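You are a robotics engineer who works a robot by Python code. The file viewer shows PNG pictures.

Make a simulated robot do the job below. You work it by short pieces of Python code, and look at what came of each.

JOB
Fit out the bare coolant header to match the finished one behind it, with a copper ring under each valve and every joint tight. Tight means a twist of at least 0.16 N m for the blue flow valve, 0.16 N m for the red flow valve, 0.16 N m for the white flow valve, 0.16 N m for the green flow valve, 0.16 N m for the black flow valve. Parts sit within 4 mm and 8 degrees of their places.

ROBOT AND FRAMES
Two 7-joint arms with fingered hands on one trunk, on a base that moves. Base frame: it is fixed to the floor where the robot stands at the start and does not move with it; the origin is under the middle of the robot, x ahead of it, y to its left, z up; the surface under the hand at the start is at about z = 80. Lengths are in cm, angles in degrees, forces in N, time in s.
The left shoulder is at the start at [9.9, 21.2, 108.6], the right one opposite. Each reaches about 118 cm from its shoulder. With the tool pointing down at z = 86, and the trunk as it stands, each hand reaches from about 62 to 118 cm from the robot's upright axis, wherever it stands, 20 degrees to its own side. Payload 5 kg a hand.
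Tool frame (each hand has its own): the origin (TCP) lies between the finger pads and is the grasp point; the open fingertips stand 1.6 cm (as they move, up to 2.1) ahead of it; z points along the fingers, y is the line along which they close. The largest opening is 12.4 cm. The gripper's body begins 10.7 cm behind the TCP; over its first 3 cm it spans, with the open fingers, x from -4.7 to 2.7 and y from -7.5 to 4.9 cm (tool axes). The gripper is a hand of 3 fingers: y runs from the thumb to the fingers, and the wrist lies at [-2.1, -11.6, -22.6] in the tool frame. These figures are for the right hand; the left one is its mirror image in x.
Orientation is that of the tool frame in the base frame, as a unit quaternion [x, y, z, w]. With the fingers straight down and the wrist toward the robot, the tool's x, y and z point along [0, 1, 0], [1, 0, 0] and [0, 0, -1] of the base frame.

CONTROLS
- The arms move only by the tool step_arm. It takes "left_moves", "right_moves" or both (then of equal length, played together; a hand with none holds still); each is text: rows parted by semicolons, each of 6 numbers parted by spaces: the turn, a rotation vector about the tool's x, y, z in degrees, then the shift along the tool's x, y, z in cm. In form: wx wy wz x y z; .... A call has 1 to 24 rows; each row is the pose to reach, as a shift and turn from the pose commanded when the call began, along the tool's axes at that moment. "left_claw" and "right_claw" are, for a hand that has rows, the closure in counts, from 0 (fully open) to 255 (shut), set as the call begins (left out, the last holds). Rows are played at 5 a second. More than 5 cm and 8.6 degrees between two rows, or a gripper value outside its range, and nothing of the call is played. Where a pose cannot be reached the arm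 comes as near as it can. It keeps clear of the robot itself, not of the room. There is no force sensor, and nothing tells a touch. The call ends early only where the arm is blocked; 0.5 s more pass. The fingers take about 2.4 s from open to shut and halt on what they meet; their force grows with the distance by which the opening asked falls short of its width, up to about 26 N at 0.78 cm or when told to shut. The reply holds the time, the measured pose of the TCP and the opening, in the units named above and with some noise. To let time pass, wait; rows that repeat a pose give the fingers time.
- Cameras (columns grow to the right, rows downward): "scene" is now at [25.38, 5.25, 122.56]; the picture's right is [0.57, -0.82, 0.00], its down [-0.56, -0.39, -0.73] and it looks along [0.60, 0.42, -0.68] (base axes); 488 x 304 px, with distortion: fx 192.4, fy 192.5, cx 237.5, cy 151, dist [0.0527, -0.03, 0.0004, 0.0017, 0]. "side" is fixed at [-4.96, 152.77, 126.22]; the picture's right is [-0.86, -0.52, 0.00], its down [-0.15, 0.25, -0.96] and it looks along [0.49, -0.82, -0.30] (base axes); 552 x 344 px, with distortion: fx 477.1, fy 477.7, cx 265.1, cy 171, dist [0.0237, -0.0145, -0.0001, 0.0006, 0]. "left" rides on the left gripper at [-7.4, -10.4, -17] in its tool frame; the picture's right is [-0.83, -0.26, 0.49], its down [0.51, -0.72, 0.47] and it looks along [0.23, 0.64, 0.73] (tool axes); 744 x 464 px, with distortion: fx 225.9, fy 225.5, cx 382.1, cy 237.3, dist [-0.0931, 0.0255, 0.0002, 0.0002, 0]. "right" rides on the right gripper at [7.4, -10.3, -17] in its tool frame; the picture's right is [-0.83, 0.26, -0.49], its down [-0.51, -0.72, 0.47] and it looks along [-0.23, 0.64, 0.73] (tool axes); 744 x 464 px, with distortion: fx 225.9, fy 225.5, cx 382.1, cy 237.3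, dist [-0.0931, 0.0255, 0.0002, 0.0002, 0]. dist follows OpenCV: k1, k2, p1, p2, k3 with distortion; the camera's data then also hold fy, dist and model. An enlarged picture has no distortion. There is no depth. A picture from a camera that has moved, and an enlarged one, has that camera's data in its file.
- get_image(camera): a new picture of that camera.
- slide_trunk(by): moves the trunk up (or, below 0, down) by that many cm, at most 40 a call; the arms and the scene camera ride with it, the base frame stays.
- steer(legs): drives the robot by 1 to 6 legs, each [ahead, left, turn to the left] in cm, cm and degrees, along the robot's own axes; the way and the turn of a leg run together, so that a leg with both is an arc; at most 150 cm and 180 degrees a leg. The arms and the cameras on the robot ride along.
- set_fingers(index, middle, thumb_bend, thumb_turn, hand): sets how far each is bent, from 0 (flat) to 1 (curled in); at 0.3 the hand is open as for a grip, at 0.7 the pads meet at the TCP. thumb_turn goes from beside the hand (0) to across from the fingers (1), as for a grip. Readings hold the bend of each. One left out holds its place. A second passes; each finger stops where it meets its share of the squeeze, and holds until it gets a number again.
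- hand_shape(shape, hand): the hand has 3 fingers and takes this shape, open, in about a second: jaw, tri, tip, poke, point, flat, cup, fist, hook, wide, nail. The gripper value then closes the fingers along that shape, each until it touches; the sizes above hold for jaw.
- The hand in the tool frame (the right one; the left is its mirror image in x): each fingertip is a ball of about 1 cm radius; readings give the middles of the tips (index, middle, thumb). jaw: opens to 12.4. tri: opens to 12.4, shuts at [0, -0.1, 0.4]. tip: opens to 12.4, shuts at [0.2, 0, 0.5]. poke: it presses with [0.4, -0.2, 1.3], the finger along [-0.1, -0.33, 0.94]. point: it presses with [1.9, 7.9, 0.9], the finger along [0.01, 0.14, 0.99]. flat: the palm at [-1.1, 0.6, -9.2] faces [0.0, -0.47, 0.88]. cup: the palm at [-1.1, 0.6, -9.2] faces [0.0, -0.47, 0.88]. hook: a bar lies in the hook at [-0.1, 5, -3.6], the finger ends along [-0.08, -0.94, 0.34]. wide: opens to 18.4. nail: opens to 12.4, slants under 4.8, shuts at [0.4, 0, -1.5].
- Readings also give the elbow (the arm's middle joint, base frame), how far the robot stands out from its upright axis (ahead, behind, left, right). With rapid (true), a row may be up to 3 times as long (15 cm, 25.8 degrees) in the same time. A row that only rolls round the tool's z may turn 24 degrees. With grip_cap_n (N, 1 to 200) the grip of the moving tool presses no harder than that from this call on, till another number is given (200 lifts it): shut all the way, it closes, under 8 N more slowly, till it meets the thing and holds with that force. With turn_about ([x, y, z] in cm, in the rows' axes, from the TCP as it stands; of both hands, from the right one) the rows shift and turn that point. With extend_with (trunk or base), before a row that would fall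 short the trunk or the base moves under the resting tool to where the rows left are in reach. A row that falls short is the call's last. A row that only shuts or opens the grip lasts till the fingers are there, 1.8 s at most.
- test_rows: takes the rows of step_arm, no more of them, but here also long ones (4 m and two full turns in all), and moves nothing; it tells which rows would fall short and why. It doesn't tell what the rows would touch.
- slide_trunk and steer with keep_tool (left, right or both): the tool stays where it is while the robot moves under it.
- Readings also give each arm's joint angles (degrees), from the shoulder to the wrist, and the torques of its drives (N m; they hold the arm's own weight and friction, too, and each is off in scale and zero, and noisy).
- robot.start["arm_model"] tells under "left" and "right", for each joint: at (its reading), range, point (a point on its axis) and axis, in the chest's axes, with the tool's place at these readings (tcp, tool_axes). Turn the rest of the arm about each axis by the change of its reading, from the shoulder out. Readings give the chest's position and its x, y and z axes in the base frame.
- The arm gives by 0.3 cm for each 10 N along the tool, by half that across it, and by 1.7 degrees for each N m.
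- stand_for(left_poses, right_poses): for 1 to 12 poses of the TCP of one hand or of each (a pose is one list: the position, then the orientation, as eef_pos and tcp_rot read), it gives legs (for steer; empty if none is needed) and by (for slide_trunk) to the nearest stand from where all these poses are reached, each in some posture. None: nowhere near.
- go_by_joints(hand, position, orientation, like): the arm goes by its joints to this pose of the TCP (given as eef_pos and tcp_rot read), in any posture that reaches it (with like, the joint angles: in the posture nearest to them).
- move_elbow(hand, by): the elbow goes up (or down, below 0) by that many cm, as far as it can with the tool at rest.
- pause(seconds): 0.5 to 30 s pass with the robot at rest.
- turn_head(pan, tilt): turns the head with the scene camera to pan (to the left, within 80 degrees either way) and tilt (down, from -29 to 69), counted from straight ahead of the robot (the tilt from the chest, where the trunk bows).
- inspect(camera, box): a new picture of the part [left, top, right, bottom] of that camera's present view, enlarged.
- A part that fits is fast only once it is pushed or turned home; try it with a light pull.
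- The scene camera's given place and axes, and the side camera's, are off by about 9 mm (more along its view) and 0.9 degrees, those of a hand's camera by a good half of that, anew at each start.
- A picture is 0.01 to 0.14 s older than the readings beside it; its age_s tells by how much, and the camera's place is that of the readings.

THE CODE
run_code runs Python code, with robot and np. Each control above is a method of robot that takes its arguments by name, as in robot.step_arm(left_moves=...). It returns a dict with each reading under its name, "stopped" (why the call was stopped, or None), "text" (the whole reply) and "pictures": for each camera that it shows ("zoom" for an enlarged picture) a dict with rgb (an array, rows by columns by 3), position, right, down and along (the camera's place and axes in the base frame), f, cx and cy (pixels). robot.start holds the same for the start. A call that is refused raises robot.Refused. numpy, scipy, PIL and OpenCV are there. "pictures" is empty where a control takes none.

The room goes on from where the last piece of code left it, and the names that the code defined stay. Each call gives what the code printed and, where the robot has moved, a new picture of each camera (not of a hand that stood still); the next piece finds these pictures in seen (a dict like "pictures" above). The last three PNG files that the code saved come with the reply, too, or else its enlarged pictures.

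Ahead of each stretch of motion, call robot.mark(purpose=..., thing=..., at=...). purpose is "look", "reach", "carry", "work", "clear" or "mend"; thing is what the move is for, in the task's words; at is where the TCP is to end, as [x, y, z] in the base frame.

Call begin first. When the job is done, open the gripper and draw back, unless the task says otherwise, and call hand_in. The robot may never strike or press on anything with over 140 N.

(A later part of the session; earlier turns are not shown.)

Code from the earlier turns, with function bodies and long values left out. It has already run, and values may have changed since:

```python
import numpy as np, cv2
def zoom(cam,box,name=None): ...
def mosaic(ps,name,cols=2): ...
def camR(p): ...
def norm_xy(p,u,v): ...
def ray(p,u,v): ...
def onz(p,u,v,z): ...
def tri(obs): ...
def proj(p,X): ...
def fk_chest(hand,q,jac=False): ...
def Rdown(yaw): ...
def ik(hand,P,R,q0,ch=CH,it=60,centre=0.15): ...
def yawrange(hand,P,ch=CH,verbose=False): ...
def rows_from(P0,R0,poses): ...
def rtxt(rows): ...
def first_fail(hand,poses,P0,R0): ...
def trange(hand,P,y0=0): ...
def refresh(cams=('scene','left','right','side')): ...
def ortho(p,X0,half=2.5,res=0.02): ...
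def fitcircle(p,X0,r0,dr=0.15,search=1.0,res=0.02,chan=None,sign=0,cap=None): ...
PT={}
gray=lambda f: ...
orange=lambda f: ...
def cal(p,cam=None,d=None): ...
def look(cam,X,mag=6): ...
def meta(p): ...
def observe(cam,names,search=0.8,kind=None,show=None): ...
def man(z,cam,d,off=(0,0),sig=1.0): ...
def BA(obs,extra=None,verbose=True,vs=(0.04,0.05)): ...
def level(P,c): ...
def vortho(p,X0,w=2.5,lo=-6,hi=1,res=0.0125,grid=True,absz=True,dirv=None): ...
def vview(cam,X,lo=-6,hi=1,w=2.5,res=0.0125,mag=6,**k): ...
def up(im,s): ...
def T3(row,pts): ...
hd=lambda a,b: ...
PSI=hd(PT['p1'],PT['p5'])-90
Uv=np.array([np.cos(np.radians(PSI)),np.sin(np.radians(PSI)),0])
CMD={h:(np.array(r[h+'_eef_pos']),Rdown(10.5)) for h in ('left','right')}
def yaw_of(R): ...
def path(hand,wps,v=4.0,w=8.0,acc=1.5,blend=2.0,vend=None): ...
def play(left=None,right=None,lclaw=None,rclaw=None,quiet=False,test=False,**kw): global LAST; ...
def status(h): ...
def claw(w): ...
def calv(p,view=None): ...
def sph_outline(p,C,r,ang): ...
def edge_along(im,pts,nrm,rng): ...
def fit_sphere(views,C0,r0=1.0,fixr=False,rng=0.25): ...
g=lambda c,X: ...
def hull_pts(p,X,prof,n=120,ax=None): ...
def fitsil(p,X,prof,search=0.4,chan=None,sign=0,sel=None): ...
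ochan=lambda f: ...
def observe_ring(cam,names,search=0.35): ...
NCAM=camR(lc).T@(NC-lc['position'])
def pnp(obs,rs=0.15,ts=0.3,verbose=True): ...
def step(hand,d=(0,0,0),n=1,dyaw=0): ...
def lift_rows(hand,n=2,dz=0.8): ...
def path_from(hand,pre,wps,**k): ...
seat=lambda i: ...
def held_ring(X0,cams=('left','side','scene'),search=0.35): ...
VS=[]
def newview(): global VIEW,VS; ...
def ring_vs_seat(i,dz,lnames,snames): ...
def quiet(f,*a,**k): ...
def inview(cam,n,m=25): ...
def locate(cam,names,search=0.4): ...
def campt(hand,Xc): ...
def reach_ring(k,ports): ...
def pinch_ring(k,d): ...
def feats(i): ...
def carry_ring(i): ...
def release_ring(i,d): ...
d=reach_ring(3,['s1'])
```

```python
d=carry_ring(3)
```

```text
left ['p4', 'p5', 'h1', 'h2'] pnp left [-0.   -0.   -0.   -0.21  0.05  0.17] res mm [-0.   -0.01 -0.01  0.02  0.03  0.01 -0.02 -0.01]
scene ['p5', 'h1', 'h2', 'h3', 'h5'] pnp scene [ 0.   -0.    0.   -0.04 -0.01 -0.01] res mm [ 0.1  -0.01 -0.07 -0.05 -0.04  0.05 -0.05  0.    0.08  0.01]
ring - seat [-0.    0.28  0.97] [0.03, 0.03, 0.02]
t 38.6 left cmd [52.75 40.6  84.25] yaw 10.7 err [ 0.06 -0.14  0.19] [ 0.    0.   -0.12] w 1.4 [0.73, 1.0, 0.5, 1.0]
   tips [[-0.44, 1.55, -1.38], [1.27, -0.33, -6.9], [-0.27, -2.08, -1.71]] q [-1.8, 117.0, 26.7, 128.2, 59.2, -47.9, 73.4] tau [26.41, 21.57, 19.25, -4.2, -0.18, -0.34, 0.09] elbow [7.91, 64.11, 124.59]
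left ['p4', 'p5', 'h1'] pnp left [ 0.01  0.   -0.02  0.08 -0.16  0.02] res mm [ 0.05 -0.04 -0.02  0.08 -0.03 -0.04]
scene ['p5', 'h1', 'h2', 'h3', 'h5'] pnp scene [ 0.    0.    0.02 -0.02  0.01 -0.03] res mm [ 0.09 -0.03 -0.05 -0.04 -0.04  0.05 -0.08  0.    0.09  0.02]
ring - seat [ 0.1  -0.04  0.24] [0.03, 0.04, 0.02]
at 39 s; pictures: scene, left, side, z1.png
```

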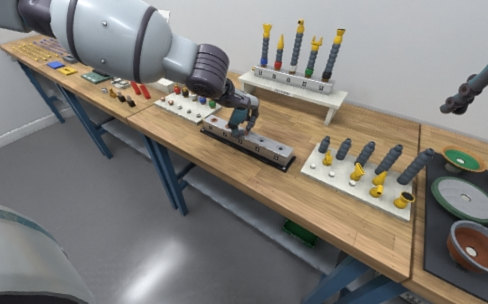

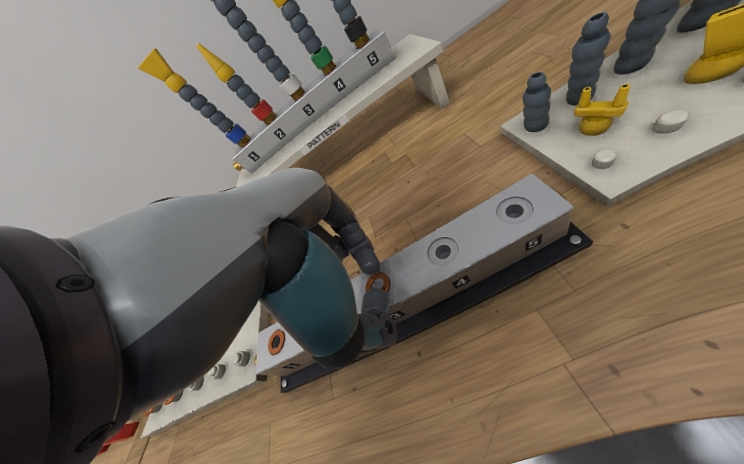

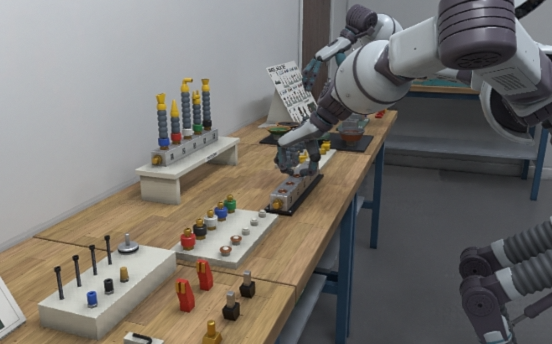

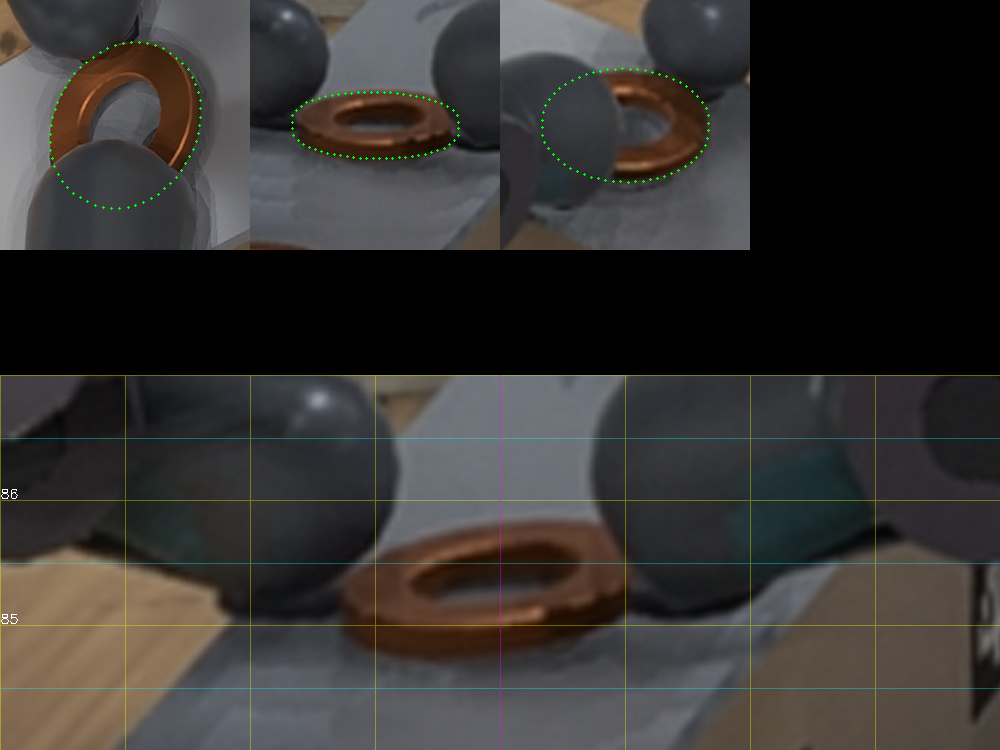

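```python
def release_ring(i,d):
    m=-(d-[0,0,0.12])*[0.75,0.75,1]
    if np.abs(m).max()>0.04: play(step('left',m,1),quiet=True)
    robot.mark(purpose='clear',thing='copper ring',at=list(CMD['left'][0]+[0,0,2]))
    play(step('left',(0,0,0),1),lclaw=claw(3.3))
    return ring_vs_seat(i,0.05,*feats(i))
d=release_ring(3,d)
```

```text
t 41.1 left cmd [52.67 40.64 84.14] yaw 10.7 err [ 0.09 -0.12  0.08] [ 0.    0.   -0.12] w 3.42 [0.71, 0.94, 0.5, 1.0]
   tips [[-0.41, 2.6, -1.46], [1.37, -0.45, -6.01], [-0.34, -2.66, -1.68]] q [-1.9, 116.9, 26.6, 128.3, 59.0, -47.9, 73.5] tau [26.42, 22.54, 18.71, -4.1, 0.07, -0.51, 0.12] elbow [7.87, 64.08, 124.4]
left ['p4', 'p5', 'h1'] pnp left [-0.02 -0.02 -0.06 -0.04  0.1   0.18] res mm [ 0.03 -0.01  0.06  0.04 -0.1  -0.03]
scene ['p5', 'h1', 'h2', 'h3', 'h5'] pnp scene [ 0.    0.    0.01 -0.04  0.   -0.03] res mm [ 0.09 -0.02 -0.07 -0.06 -0.01  0.06 -0.08  0.    0.08  0.01]
ring - seat [-0.11 -0.07  0.12] [0.01, 0.0, 0.0]
at 41 s; pictures: scene, left, side, z1.png
```

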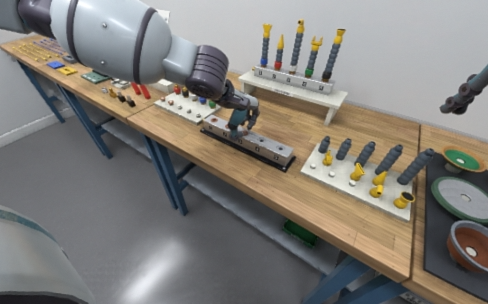

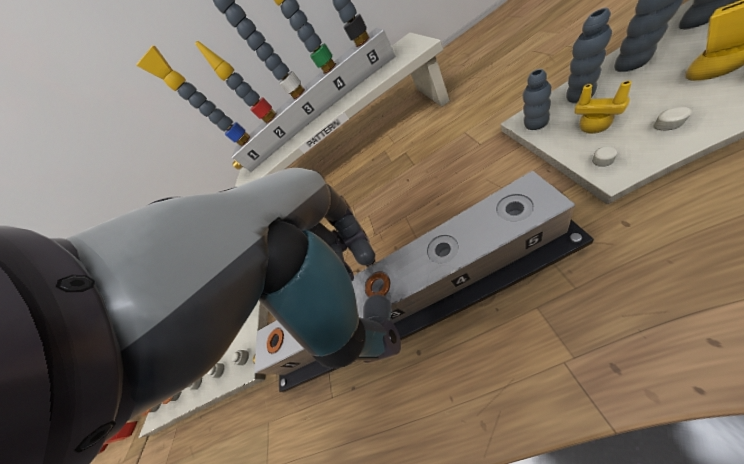

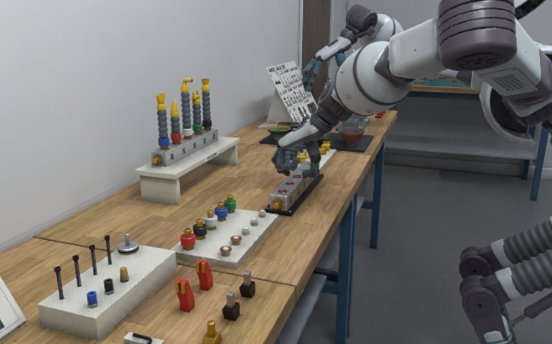

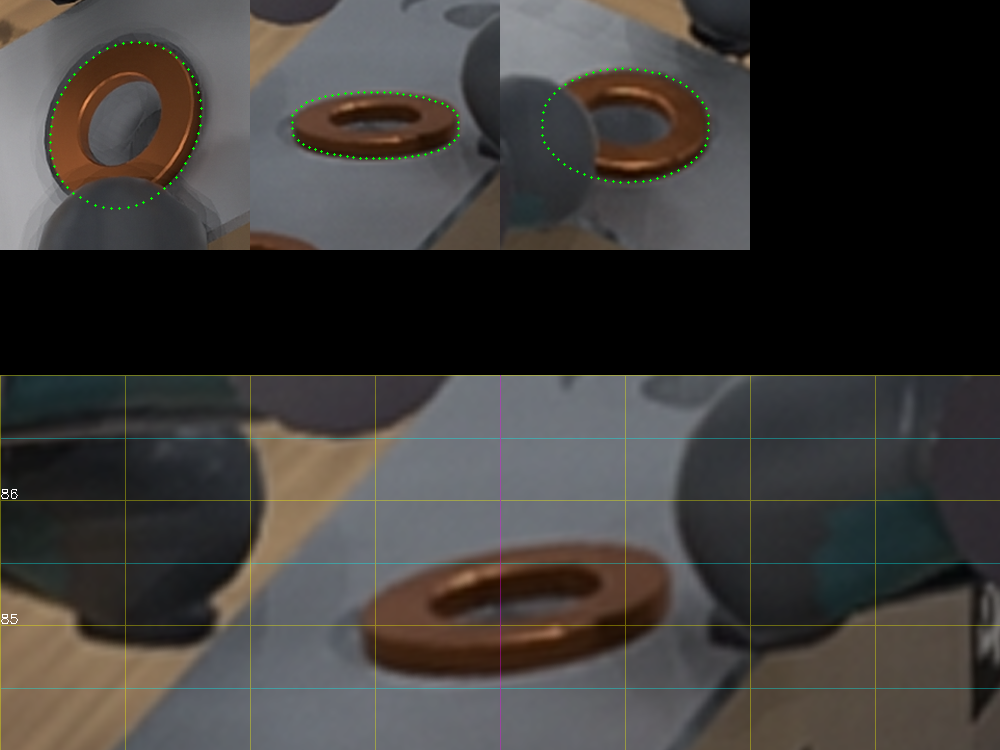

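```python
c=CMD['left'][0];m=0.55*Uv
robot.mark(purpose='mend',thing='copper ring',at=list(c+m))
play(path('left',[(c+m,PSI)],v=0.2,acc=0.3))
d=ring_vs_seat(3,0.05,*feats(3))
```

```text
t 42.1 left cmd [53.21 40.74 84.14] yaw 10.7 err [-0.07 -0.11 -0.02] [-0.02  0.16 -0.12] w 3.19 [0.7, 0.93, 0.5, 1.0]
   tips [[-0.41, 2.73, -1.38], [1.28, -0.37, -5.73], [-0.31, -2.67, -1.65]] q [-2.4, 117.5, 26.8, 127.5, 59.4, -47.4, 73.3] tau [25.51, 22.7, 18.37, -5.27, -0.41, -0.27, 0.16] elbow [8.47, 64.12, 124.67]
left ['p4', 'p5', 'h1'] pnp left [ 0.01 -0.   -0.01 -0.03  0.06  0.07] res mm [ 0.03 -0.04 -0.01  0.08 -0.02 -0.03]
scene ['p5', 'h1', 'h2', 'h3', 'h5'] pnp scene [ 0.01 -0.    0.01 -0.03  0.   -0.04] res mm [ 0.08 -0.01 -0.08 -0.06 -0.02  0.05 -0.05  0.02  0.06  0.01]
ring - seat [-0.1  -0.04  0.1 ] [0.01, 0.02, 0.01]
at 42 s; pictures: scene, left, side, z1.png
```

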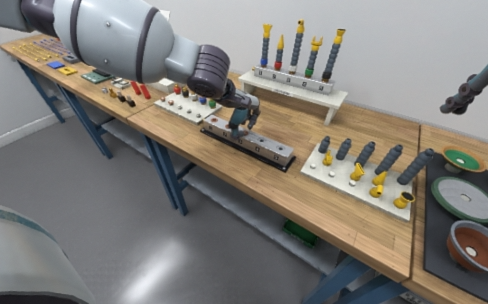

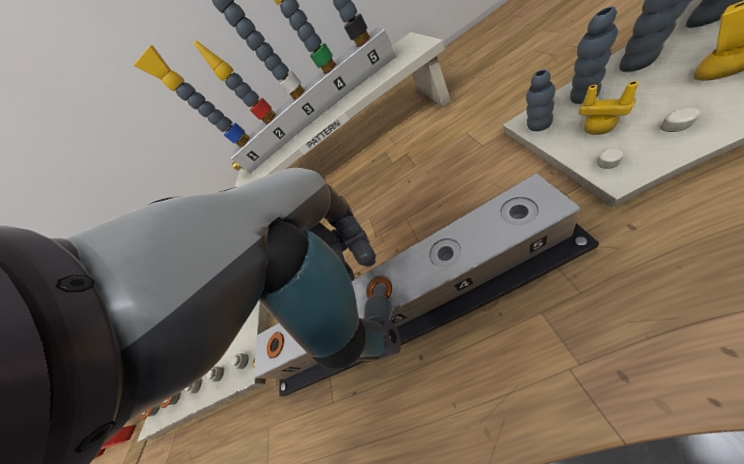

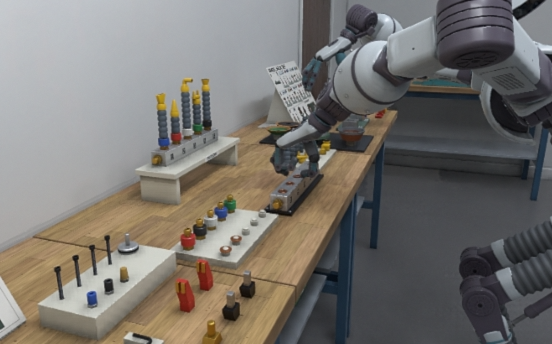

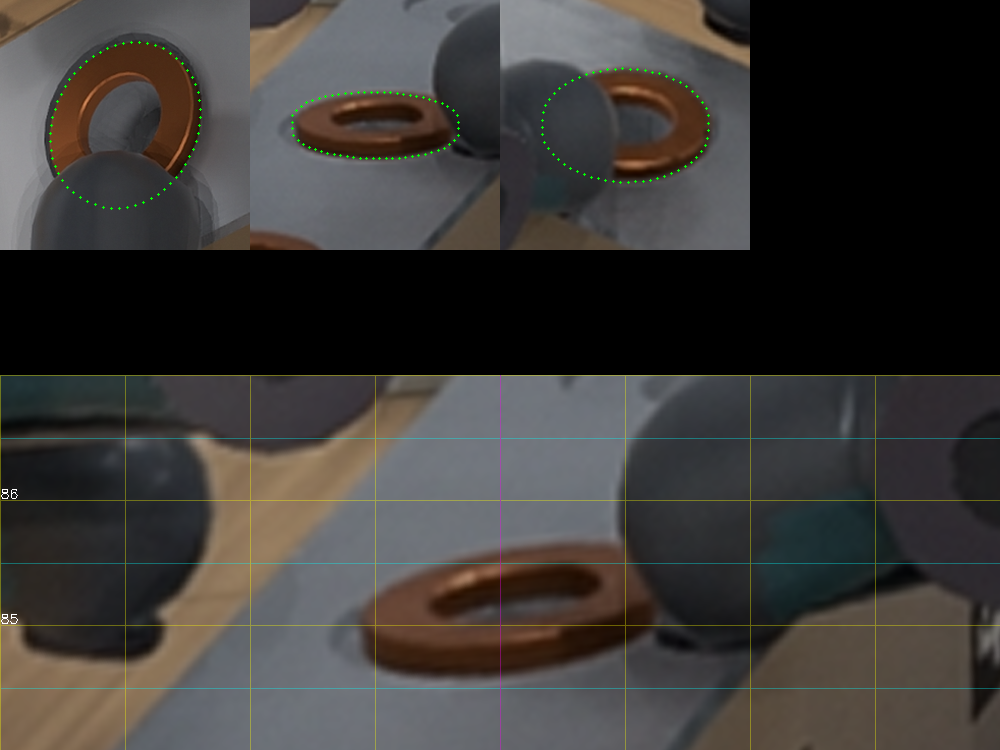

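```python
c=CMD['left'][0];m=0.22*Uv
play(path('left',[(c+m,PSI)],v=0.12,acc=0.3))
d=ring_vs_seat(3,0.05,*feats(3))
```

```text
t 42.8 left cmd [53.43 40.78 84.14] yaw 10.7 err [-0.14 -0.24  0.04] [-0.02  0.16 -0.12] w 3.31 [0.7, 0.93, 0.5, 1.0]
   tips [[-0.41, 2.73, -1.38], [1.28, -0.37, -5.73], [-0.31, -2.8, -1.71]] q [-2.6, 117.7, 26.9, 127.3, 59.4, -47.2, 73.4] tau [24.92, 22.31, 19.11, -5.49, -0.3, -0.32, 0.12] elbow [8.8, 64.06, 124.64]
left ['p4', 'p5', 'h1'] pnp left [0.02 0.01 0.02 0.16 0.06 0.18] res mm [ 0.03 -0.04 -0.06  0.06  0.03 -0.01]
scene ['p5', 'h1', 'h2', 'h3', 'h5'] pnp scene [ 0.    0.    0.01 -0.03  0.01 -0.04] res mm [ 0.1  -0.02 -0.08 -0.03 -0.02  0.04 -0.07 -0.01  0.08  0.02]
ring - seat [ 0.01 -0.04  0.07] [0.01, 0.02, 0.01]
at 43 s; pictures: scene, side, z1.png
```

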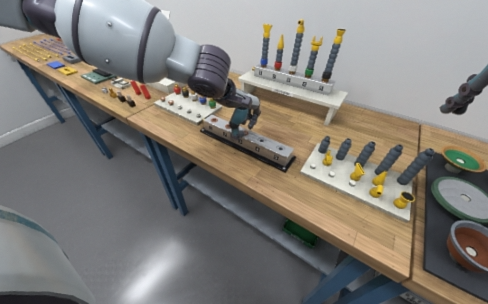

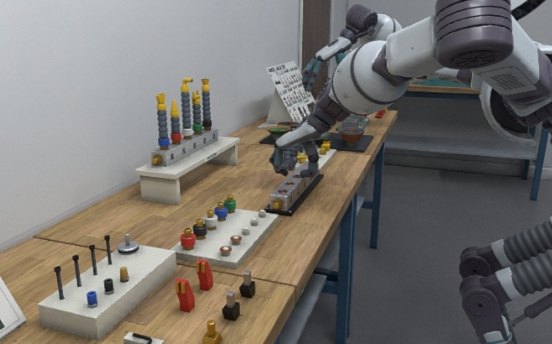

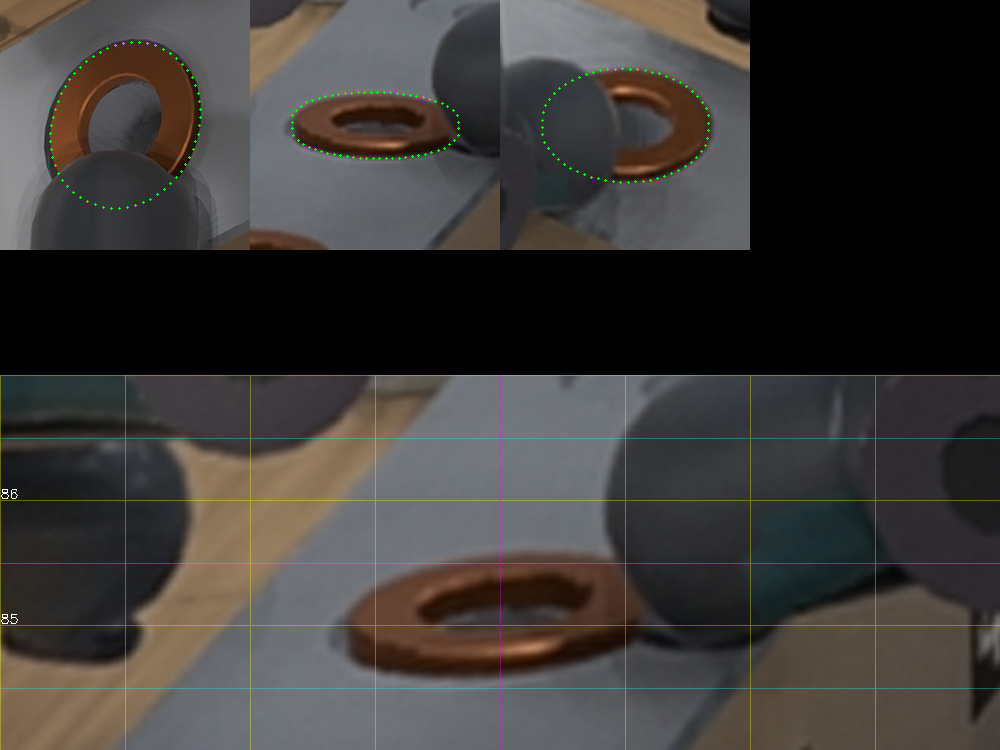

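```python
PT['s3']=seat(3)+d
OFFR=np.array([0.25,0.42,-0.83]);WANT=np.array([0.05,0.07,-0.04]);OFFS=np.array([0.36,0.5,-0.8])
def reach_ring(k,ports,back=0):
    c=CMD['left'][0];t=PT['r%d'%k]+OFFR
    robot.mark(purpose='reach',thing='copper ring',at=list(t))
    pre=[(c-back*Uv+[0,0,0.15],PSI)] if back else []
    c=c-back*Uv
    play(path('left',pre+[(c+[0,0,2.5],PSI),(np.r_[t[:2],c[2]+2.5],PSI),(t+[0,0,1.5],PSI)],vend=0.9,acc=1.0 if back else 1.5),quiet=True)
    names=ports+['r%d'%k]+['v%d'%j for j in range(1,k)]
    newview();locate('left',names)
    d=campt('left',NCAM)-PT['r%d'%k]-WANT;print('hover',d)
    c=CMD['left'][0];m=d*[0.7,0.7,1]+[0,0,0.04]
    play(path('left',[(c-m*[1,1,0.5],PSI),(c-m,PSI)],v=0.8),quiet=True)
    newview();locate('left',names)
    d=campt('left',NCAM)-PT['r%d'%k]-WANT;print('down',d);status('left')
    ia=vortho(calv(look('side',PT['r%d'%k])),PT['r%d'%k],4,-1,2,0.008,dirv=-Uv)
    mosaic([np.hstack(VS),ia],'z1.png',1)
    return d
d=reach_ring(4,['s1'],back=0.4)
```

```text
left ['r4', 'v1', 'v2', 'v3'] pnp left [ 0.01  0.01 -0.03  0.02  0.    0.1 ] res mm [ 0.1  -0.08  0.11 -0.05 -0.07  0.03 -0.16  0.11]
hover [-0.06  0.11  1.4 ]
left ['r4', 'v1', 'v2', 'v3'] pnp left [ 0.01  0.01 -0.04 -0.04 -0.06  0.14] res mm [ 0.11 -0.1   0.11 -0.08 -0.09  0.06 -0.15  0.12]
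down [ 0.03 -0.01  0.02]
t 47.1 left cmd [47.33 78.42 82.21] yaw 10.7 err [-0.03  0.04  0.02] [ 0.    0.   -0.12] w 3.25 [0.7, 0.93, 0.5, 1.0]
   tips [[-0.41, 2.73, -1.38], [1.28, -0.37, -5.73], [-0.32, -2.65, -1.6]] q [19.1, 85.3, 17.0, 92.0, 85.1, -53.2, 0.8] tau [20.14, 43.55, 23.82, -0.52, 0.75, 0.44, 0.22] elbow [-7.4, 67.36, 105.2]
at 47 s; pictures: scene, left, side, z1.png
```

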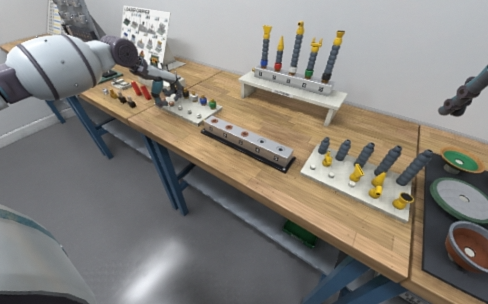

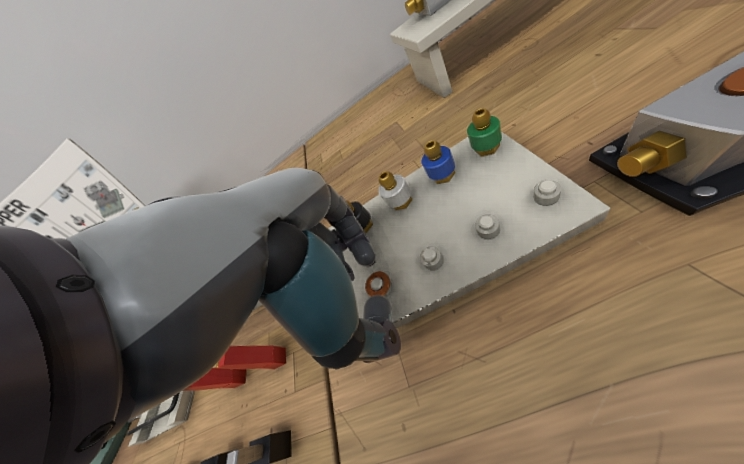

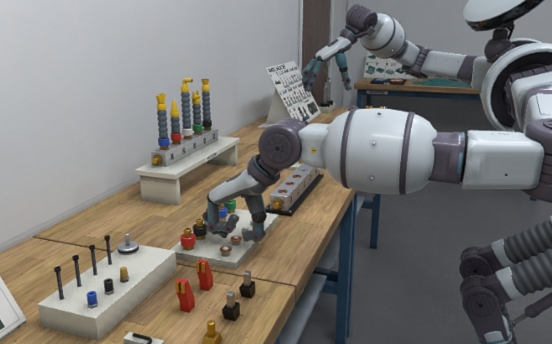

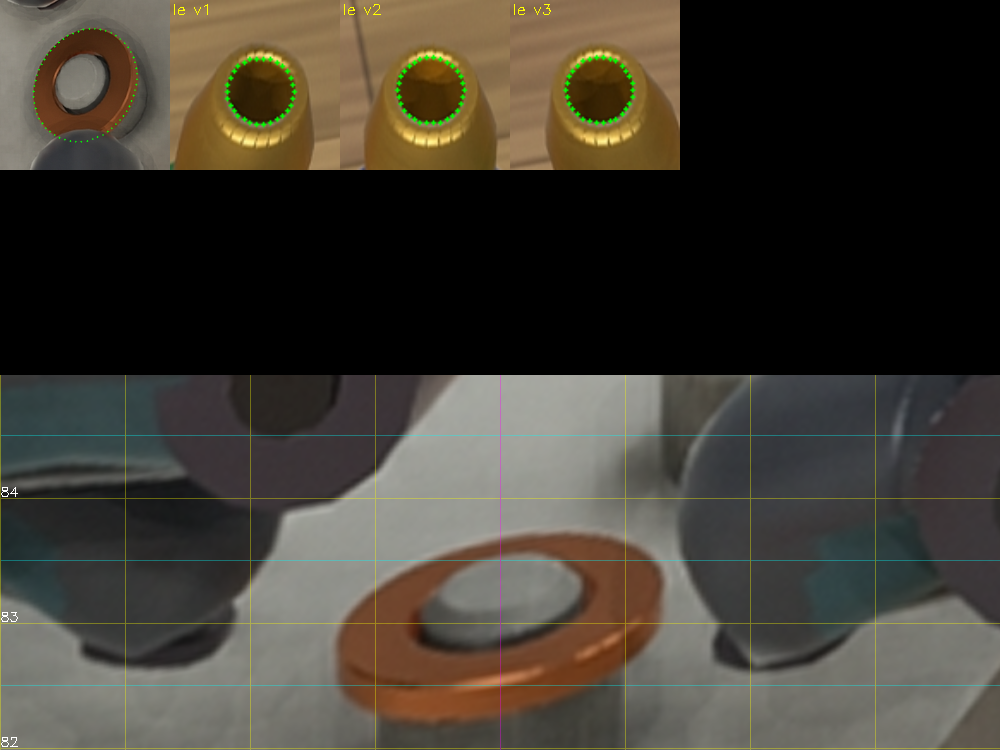

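```python
def pinch_ring(k,m=(0,0,0)):
    play(step('left',m,1 if np.abs(m).max()==0 else 6),lclaw=255,grip_cap_n=5)
    newview()
    ia=vortho(calv(look('side',PT['r%d'%k])),PT['r%d'%k],4,-1,2,0.008,dirv=-Uv)
    mosaic([ia,look('left',PT['r%d'%k],6)],'z1.png',1)
    locate('left',['v%d'%j for j in range(1,k)]);print('pinch at',campt('left',NCAM)-PT['r%d'%k])
pinch_ring(4)
```

```text
t 48.6 left cmd [47.33 78.42 82.21] yaw 10.7 err [ 0.01 -0.04  0.01] [ 0.    0.   -0.12] w 1.35 [0.73, 0.95, 0.5, 1.0]
   tips [[-0.51, 1.56, -1.38], [1.2, -0.51, -6.21], [-0.3, -2.2, -1.62]] q [19.2, 85.5, 16.8, 92.0, 85.2, -53.0, 0.9] tau [18.64, 42.45, 22.58, -0.71, 0.78, -0.18, 0.1] elbow [-7.09, 67.37, 104.95]
left ['v1', 'v2', 'v3'] pnp left [ 0.    0.   -0.01 -0.09  0.03 -0.01] res mm [ 0.01 -0.02 -0.03  0.03  0.02 -0.  ]
pinch at [0.13 0.07 0.05]
at 49 s; pictures: scene, left, side, z1.png
```

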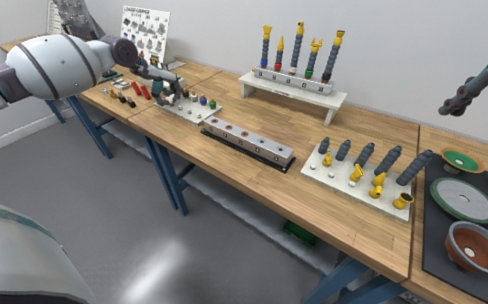

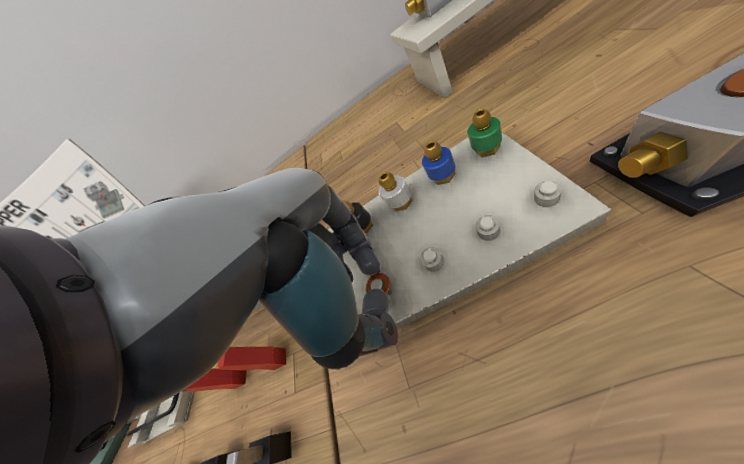

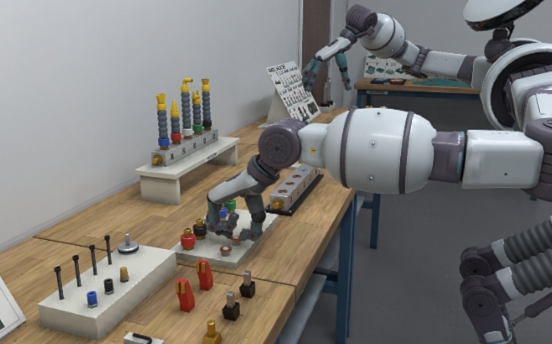

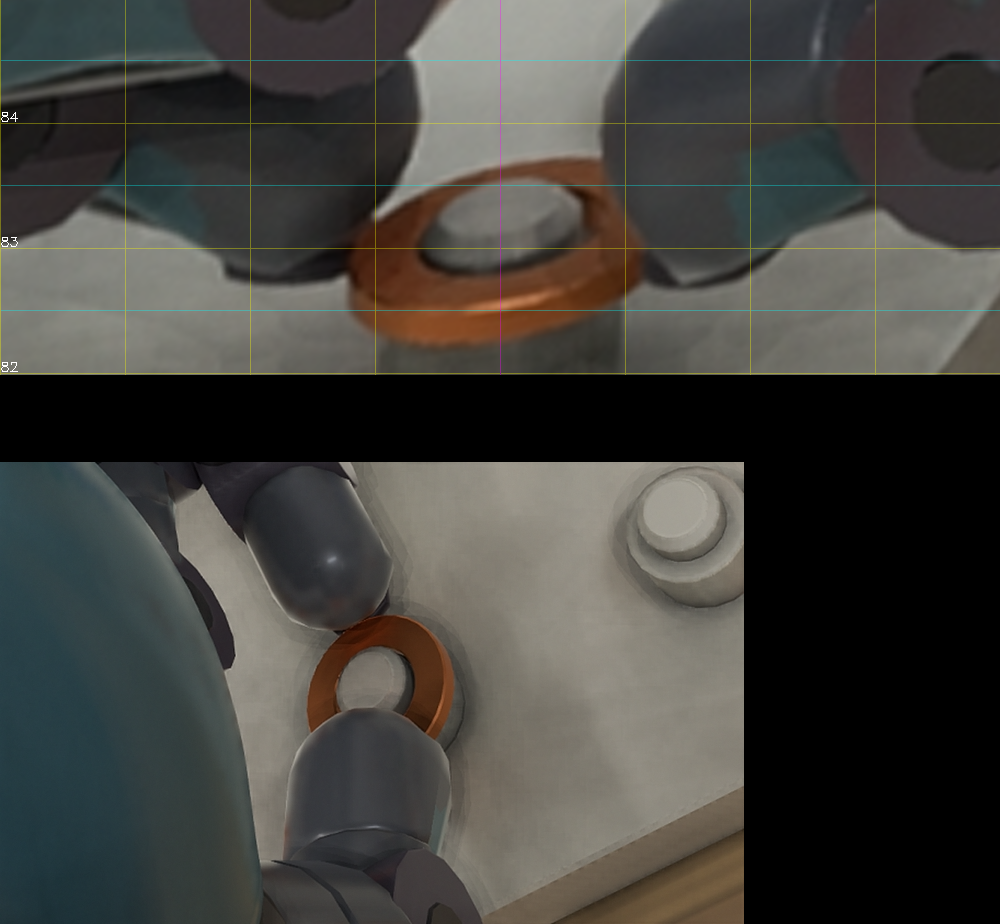

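```python
AIM=np.array([0.06,0.02,0.11])
def feats(i):
    l=['p%d'%j for j in range(i+1,min(6,i+4))]+(['h1','h2','h3'] if i>=3 else [])+(['s%d'%(i-2)] if i>=4 else [])
    s=['p%d'%j for j in range(i+2,6)]+['h1','h2','h3','h4','h5']+(['v1','v3','v5'] if i>=4 else [])
    return l,s
def carry_ring(i):
    c=CMD['left'][0];t=seat(i)+OFFS
    robot.mark(purpose='carry',thing='copper ring',at=list(t))
    play(path_from('left',lift_rows('left'),[(np.r_[c[:2],t[2]+2.5],PSI),(t+[0,0,2.5],PSI),(t+[0,0,0.85],PSI)],v=3.5,vend=0.7)+[np.r_[t+[0,0,0.85],PSI]],quiet=True)
    d=ring_vs_seat(i,0.92,*feats(i))
    if np.abs(d[:2]).max()>0.45 or abs(d[2]-0.9)>0.4: print('unexpected');return None
    c=CMD['left'][0];m=(d-AIM)*[0.9,0.9,1]+[0,0,0.03]
    play(path('left',[(c-m*[1,1,0.45],PSI),(c-m,PSI)],v=0.5))
    return ring_vs_seat(i,0.15,*feats(i))
d=carry_ring(4)
```

```text
left ['p5', 'h1', 'h2', 's2'] pnp left [-0.02 -0.02 -0.01 -0.08 -0.06 -0.04] res mm [ 0.04 -0.    0.03  0.   -0.05 -0.   -0.02  0.  ]
scene ['h1', 'h2', 'h3', 'h4', 'h5', 'v1', 'v3', 'v5'] pnp scene [-0.01  0.   -0.01 -0.03 -0.   -0.02] res mm [-0.02 -0.07  0.01  0.06 -0.01  0.03  0.02 -0.05  0.   -0.01 -0.09  0.09  0.15  0.06 -0.03 -0.12]
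ring - seat [-0.19 -0.25  1.02] [0.05, 0.19, 0.15]
t 53.8 left cmd [54.15 34.63 84.11] yaw 10.7 err [0.19 0.   0.25] [ 0.02 -0.16 -0.12] w 1.22 [0.74, 1.0, 0.5, 1.0]
   tips [[-0.5, 1.54, -1.39], [1.24, -0.43, -6.93], [-0.34, -2.19, -1.56]] q [-8.1, 124.5, 32.1, 129.4, 56.2, -49.4, 84.1] tau [27.19, 17.35, 16.5, -3.82, -0.13, -0.58, 0.14] elbow [13.85, 61.46, 127.2]
left ['p5', 'h1', 'h2', 's2'] pnp left [-0.05 -0.04 -0.   -0.06 -0.05  0.14] res mm [ 0.05 -0.05  0.05 -0.   -0.06  0.03 -0.04  0.02]
scene ['h1', 'h2', 'h3', 'h4', 'h5', 'v3'] pnp scene [-0.01  0.01 -0.01 -0.03  0.    0.01] res mm [-0.   -0.05 -0.    0.06 -0.02  0.02 -0.01 -0.03  0.03 -0.    0.01  0.01]
ring - seat [0.21 0.1  0.17] [0.01, 0.02, 0.01]
at 54 s; pictures: scene, left, side, z1.png
```

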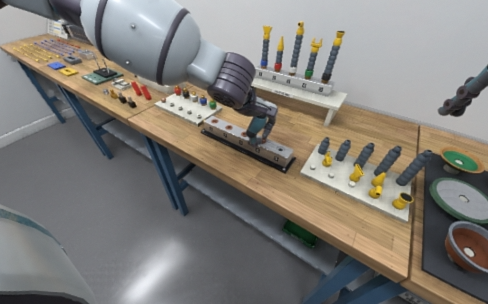

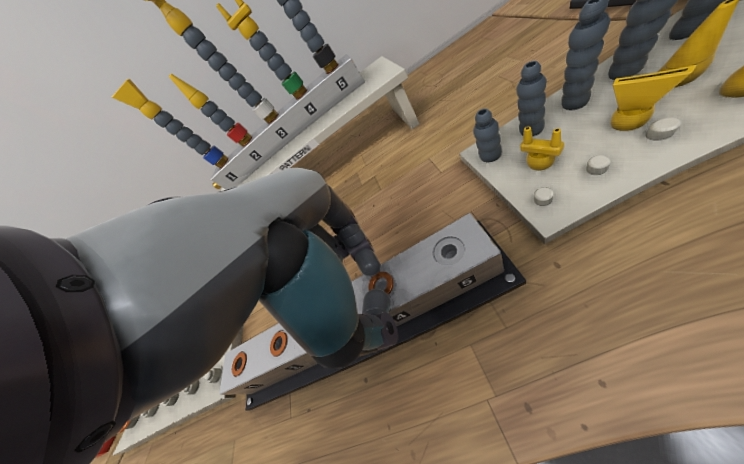

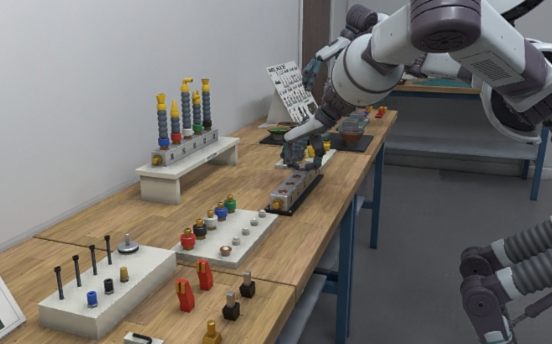

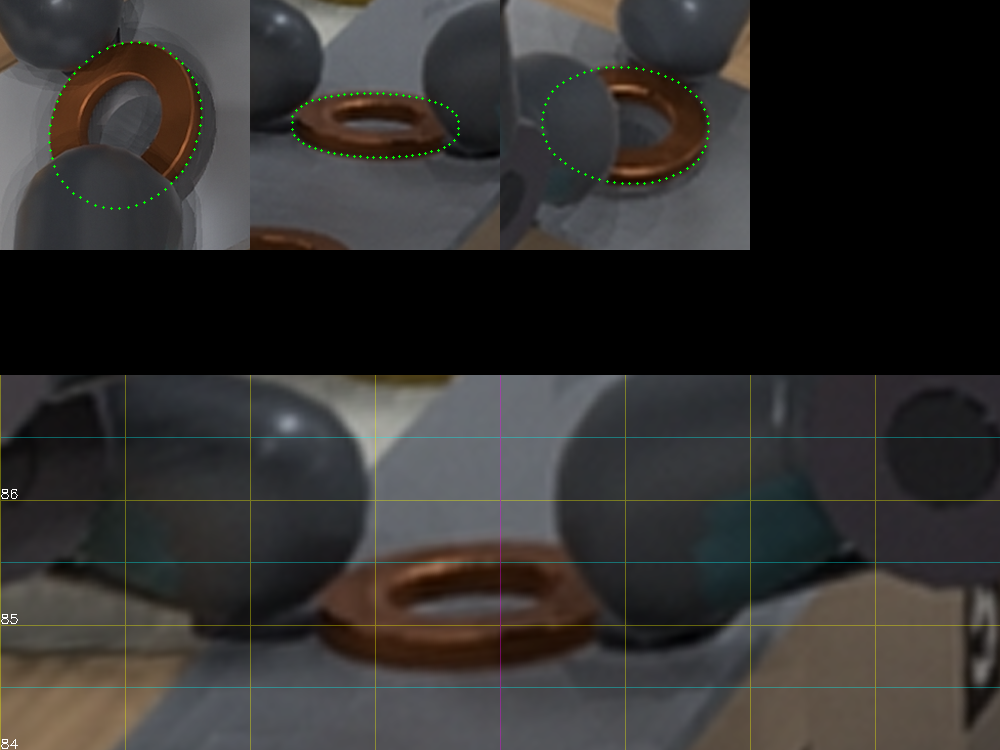

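```python
play(step('left',(-0.16,-0.09,0.0),2))
d=ring_vs_seat(4,0.15,*feats(4))
```

```text
t 54.3 left cmd [53.99 34.54 84.11] yaw 10.7 err [0.18 0.   0.2 ] [-0.15 -0.18 -0.2 ] w 1.22 [0.74, 1.0, 0.5, 1.0]
   tips [[-0.5, 1.54, -1.39], [1.24, -0.43, -6.93], [-0.34, -2.19, -1.56]] q [-8.1, 124.5, 32.2, 129.6, 56.0, -49.5, 84.4] tau [25.95, 17.82, 16.95, -3.9, 0.04, -0.44, 0.11] elbow [13.85, 61.46, 127.2]
left ['p5', 'h1', 'h2', 's2'] pnp left [-0.   -0.   -0.04 -0.11  0.08  0.05] res mm [ 0.01  0.02  0.02 -0.03 -0.04  0.    0.02  0.01]
scene ['h1', 'h2', 'h3', 'h4', 'h5', 'v3'] pnp scene [-0.02  0.02 -0.02 -0.05 -0.   -0.02] res mm [-0.02 -0.09 -0.    0.06 -0.01  0.04  0.01 -0.04  0.01  0.    0.01  0.01]
ring - seat [0.14 0.01 0.16] [0.0, 0.01, 0.02]
at 54 s; pictures: scene, side, z1.png
```

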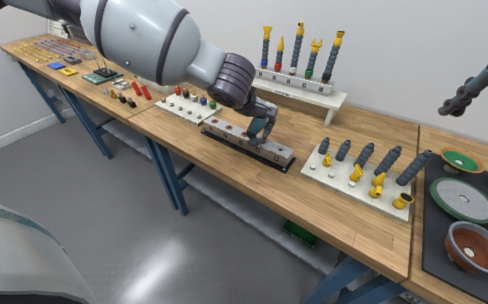

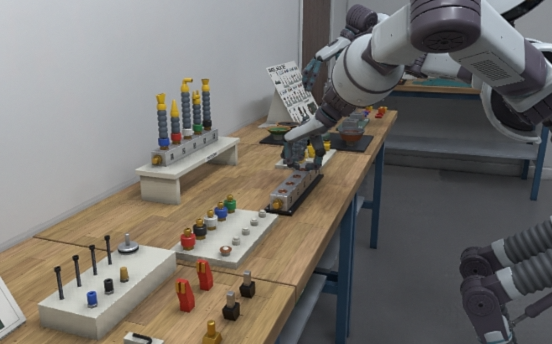

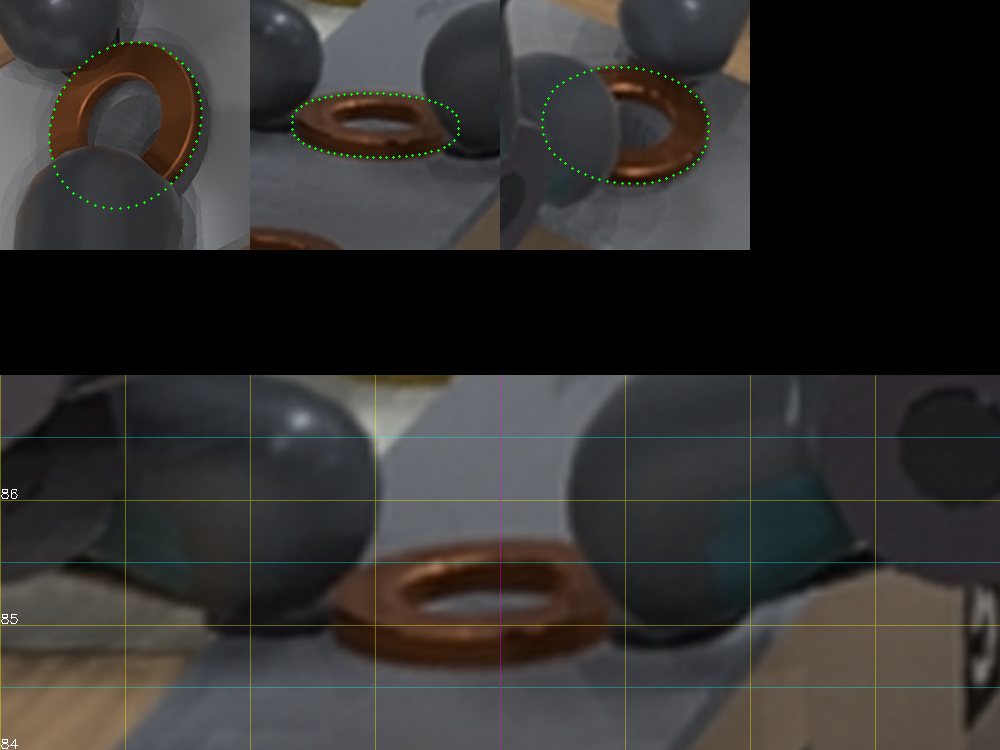

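```python
play(step('left',(-0.06,-0.01,0.0),1),quiet=True)
robot.mark(purpose='clear',thing='copper ring',at=list(CMD['left'][0]+[0,0,2]))
play(step('left',(0,0,0),1),lclaw=claw(3.3))
d=ring_vs_seat(4,0.05,*feats(4))
```

```text
t 56.5 left cmd [53.93 34.53 84.11] yaw 10.7 err [ 0.09 -0.04  0.16] [ 0.07  0.09 -0.2 ] w 3.53 [0.7, 0.93, 0.5, 1.0]
   tips [[-0.43, 2.8, -1.51], [1.2, -0.4, -5.67], [-0.27, -2.63, -1.61]] q [-8.3, 124.6, 32.2, 129.7, 56.0, -49.6, 84.5] tau [28.55, 16.85, 18.14, -5.9, -0.52, -0.4, 0.21] elbow [13.89, 61.48, 127.32]
left ['p5', 'h1', 'h2', 's2'] pnp left [-0.03 -0.01 -0.06 -0.07  0.03  0.08] res mm [ 0.03 -0.02  0.03  0.02 -0.07 -0.02  0.    0.03]
scene ['h1', 'h2', 'h3', 'h4', 'h5', 'v3'] pnp scene [-0.02  0.02 -0.02 -0.05  0.   -0.01] res mm [-0.02 -0.09 -0.01  0.03  0.01  0.05 -0.01 -0.06  0.02  0.03  0.01  0.02]
ring - seat [ 0.02 -0.06  0.08] [0.0, 0.02, 0.02]
at 56 s; pictures: scene, left, side, z1.png
```

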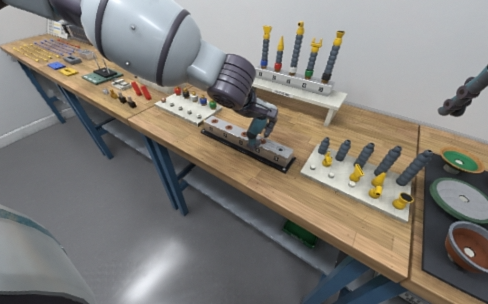

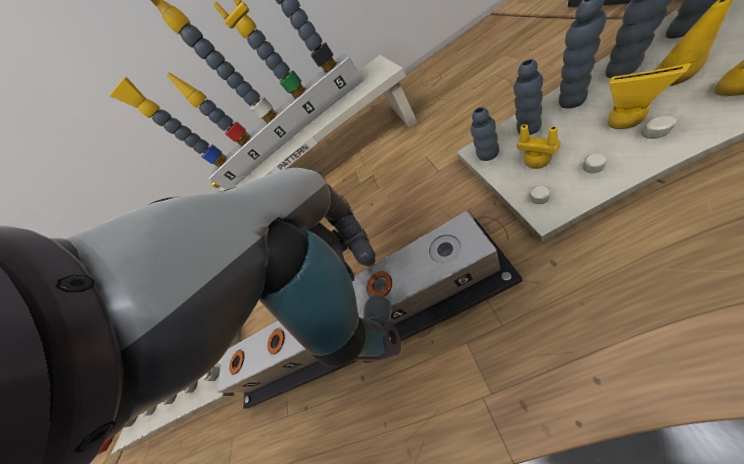

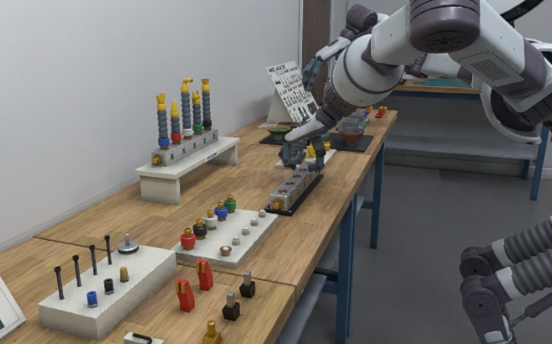

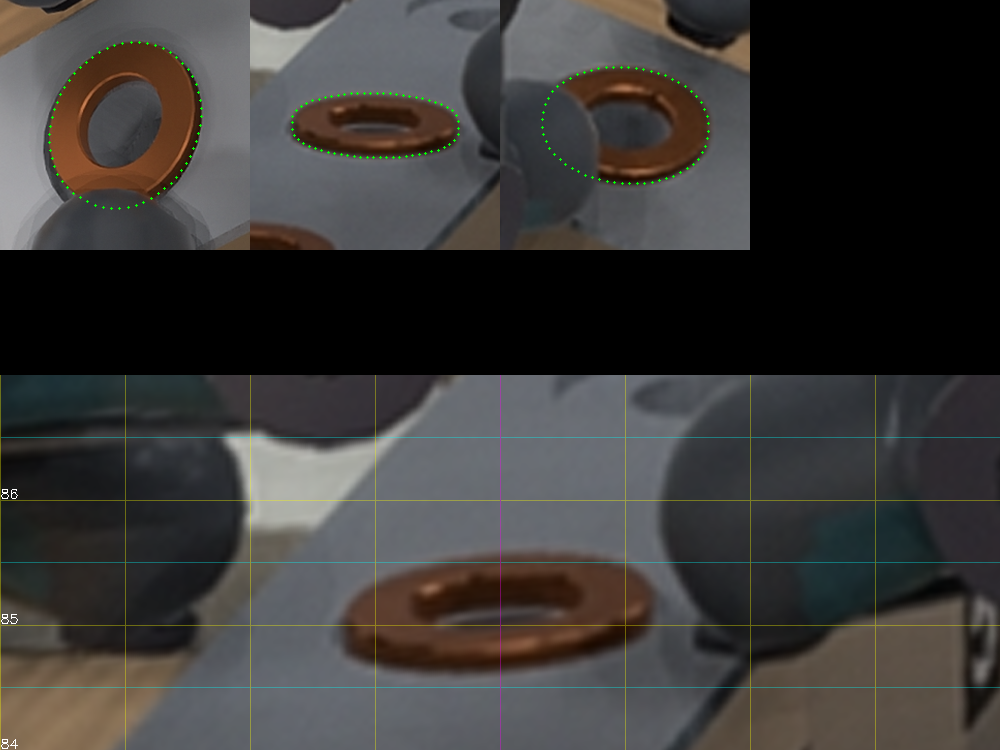

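```python
PT['s4']=seat(4)+d;OFFS=np.array([0.35,0.62,-0.83]);OFFR=np.array([0.27,0.36,-0.8])
d=reach_ring(5,[])
```

```text
left ['r5', 'v1', 'v2', 'v3', 'v4'] pnp left [ 0.02  0.02 -0.04 -0.07  0.04  0.09] res mm [ 0.19 -0.14  0.09 -0.05 -0.01  0.02 -0.06  0.06 -0.27  0.1 ]
hover [0.02 0.07 1.39]
left ['r5', 'v1', 'v2', 'v3', 'v4'] pnp left [ 0.02  0.03 -0.19 -0.09  0.05  0.09] res mm [ 0.35 -0.16  0.07 -0.1   0.    0.   -0.13  0.13 -0.17  0.12]
down [ 0.01 -0.09 -0.  ]
t 61.1 left cmd [46.33 83.48 82.25] yaw 10.7 err [-0.06 -0.04  0.04] [ 0.   0.  -0.2] w 3.48 [0.7, 0.93, 0.5, 1.0]
   tips [[-0.43, 2.8, -1.51], [1.2, -0.4, -5.67], [-0.27, -2.63, -1.61]] q [23.9, 87.2, 10.3, 84.6, 92.0, -51.2, -7.6] tau [20.99, 45.57, 23.16, -1.83, 0.81, 0.44, 0.16] elbow [-6.75, 67.32, 106.4]
at 61 s; pictures: scene, left, side, z1.png
```

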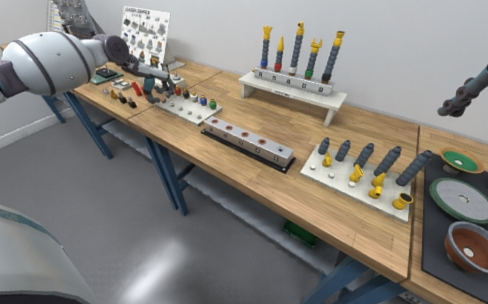

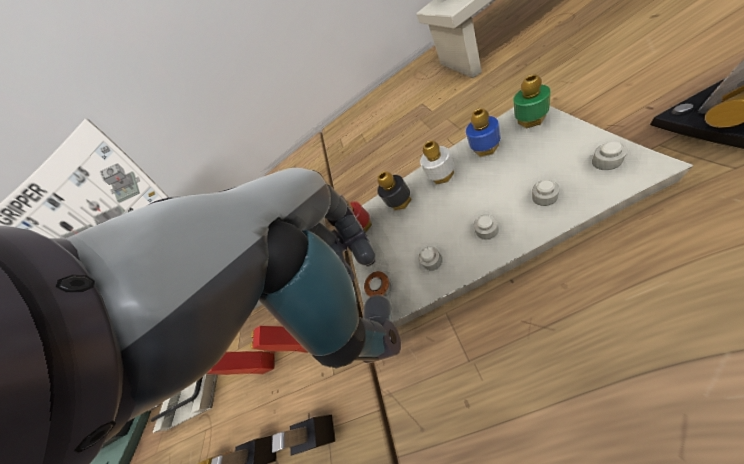

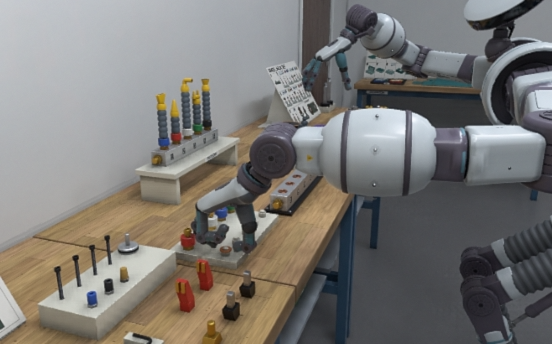

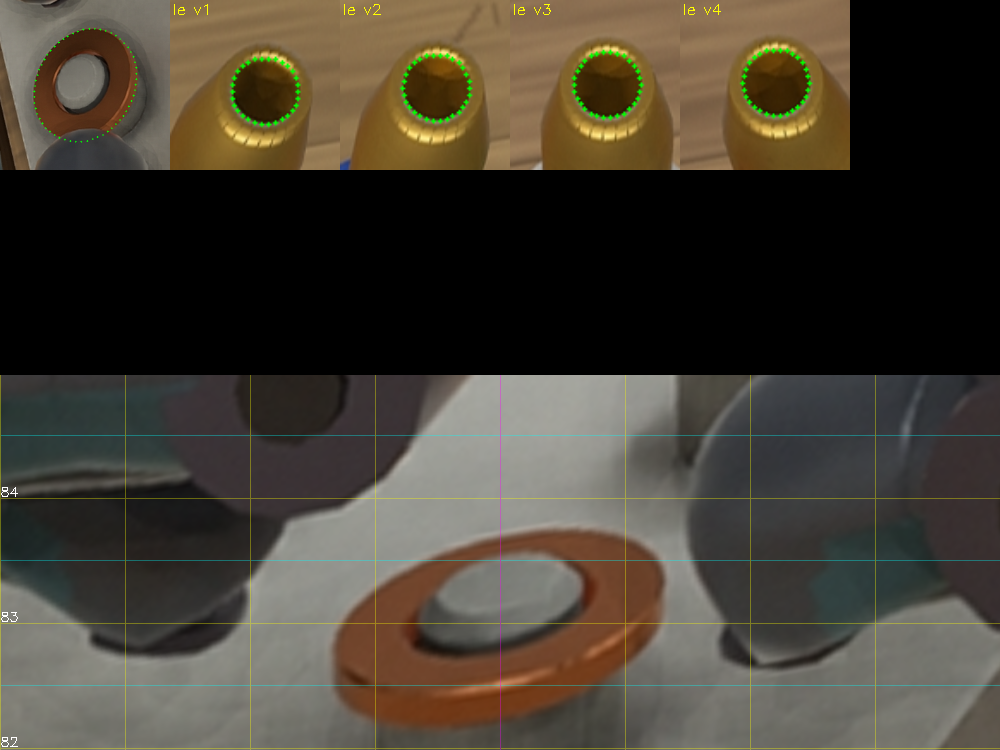

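```python
pinch_ring(5,(0,0.03,-0.06))
```

```text
t 63.4 left cmd [46.33 83.51 82.19] yaw 10.7 err [-0.01 -0.05  0.11] [ 0.   0.  -0.2] w 1.46 [0.73, 1.0, 0.5, 1.0]
   tips [[-0.5, 1.71, -1.47], [1.23, -0.34, -6.92], [-0.17, -2.1, -1.6]] q [24.0, 87.5, 9.9, 84.5, 92.4, -50.9, -7.6] tau [18.82, 44.72, 23.08, -1.62, 0.59, 0.02, 0.07] elbow [-6.7, 67.45, 106.74]
left ['v1', 'v2', 'v3', 'v4'] pnp left [-0.    0.01 -0.04 -0.07  0.05 -0.05] res mm [-0.05 -0.05  0.02  0.   -0.   -0.01  0.03  0.07]
pinch at [ 0.05  0.05 -0.01]
at 63 s; pictures: scene, left, side, z1.png
```

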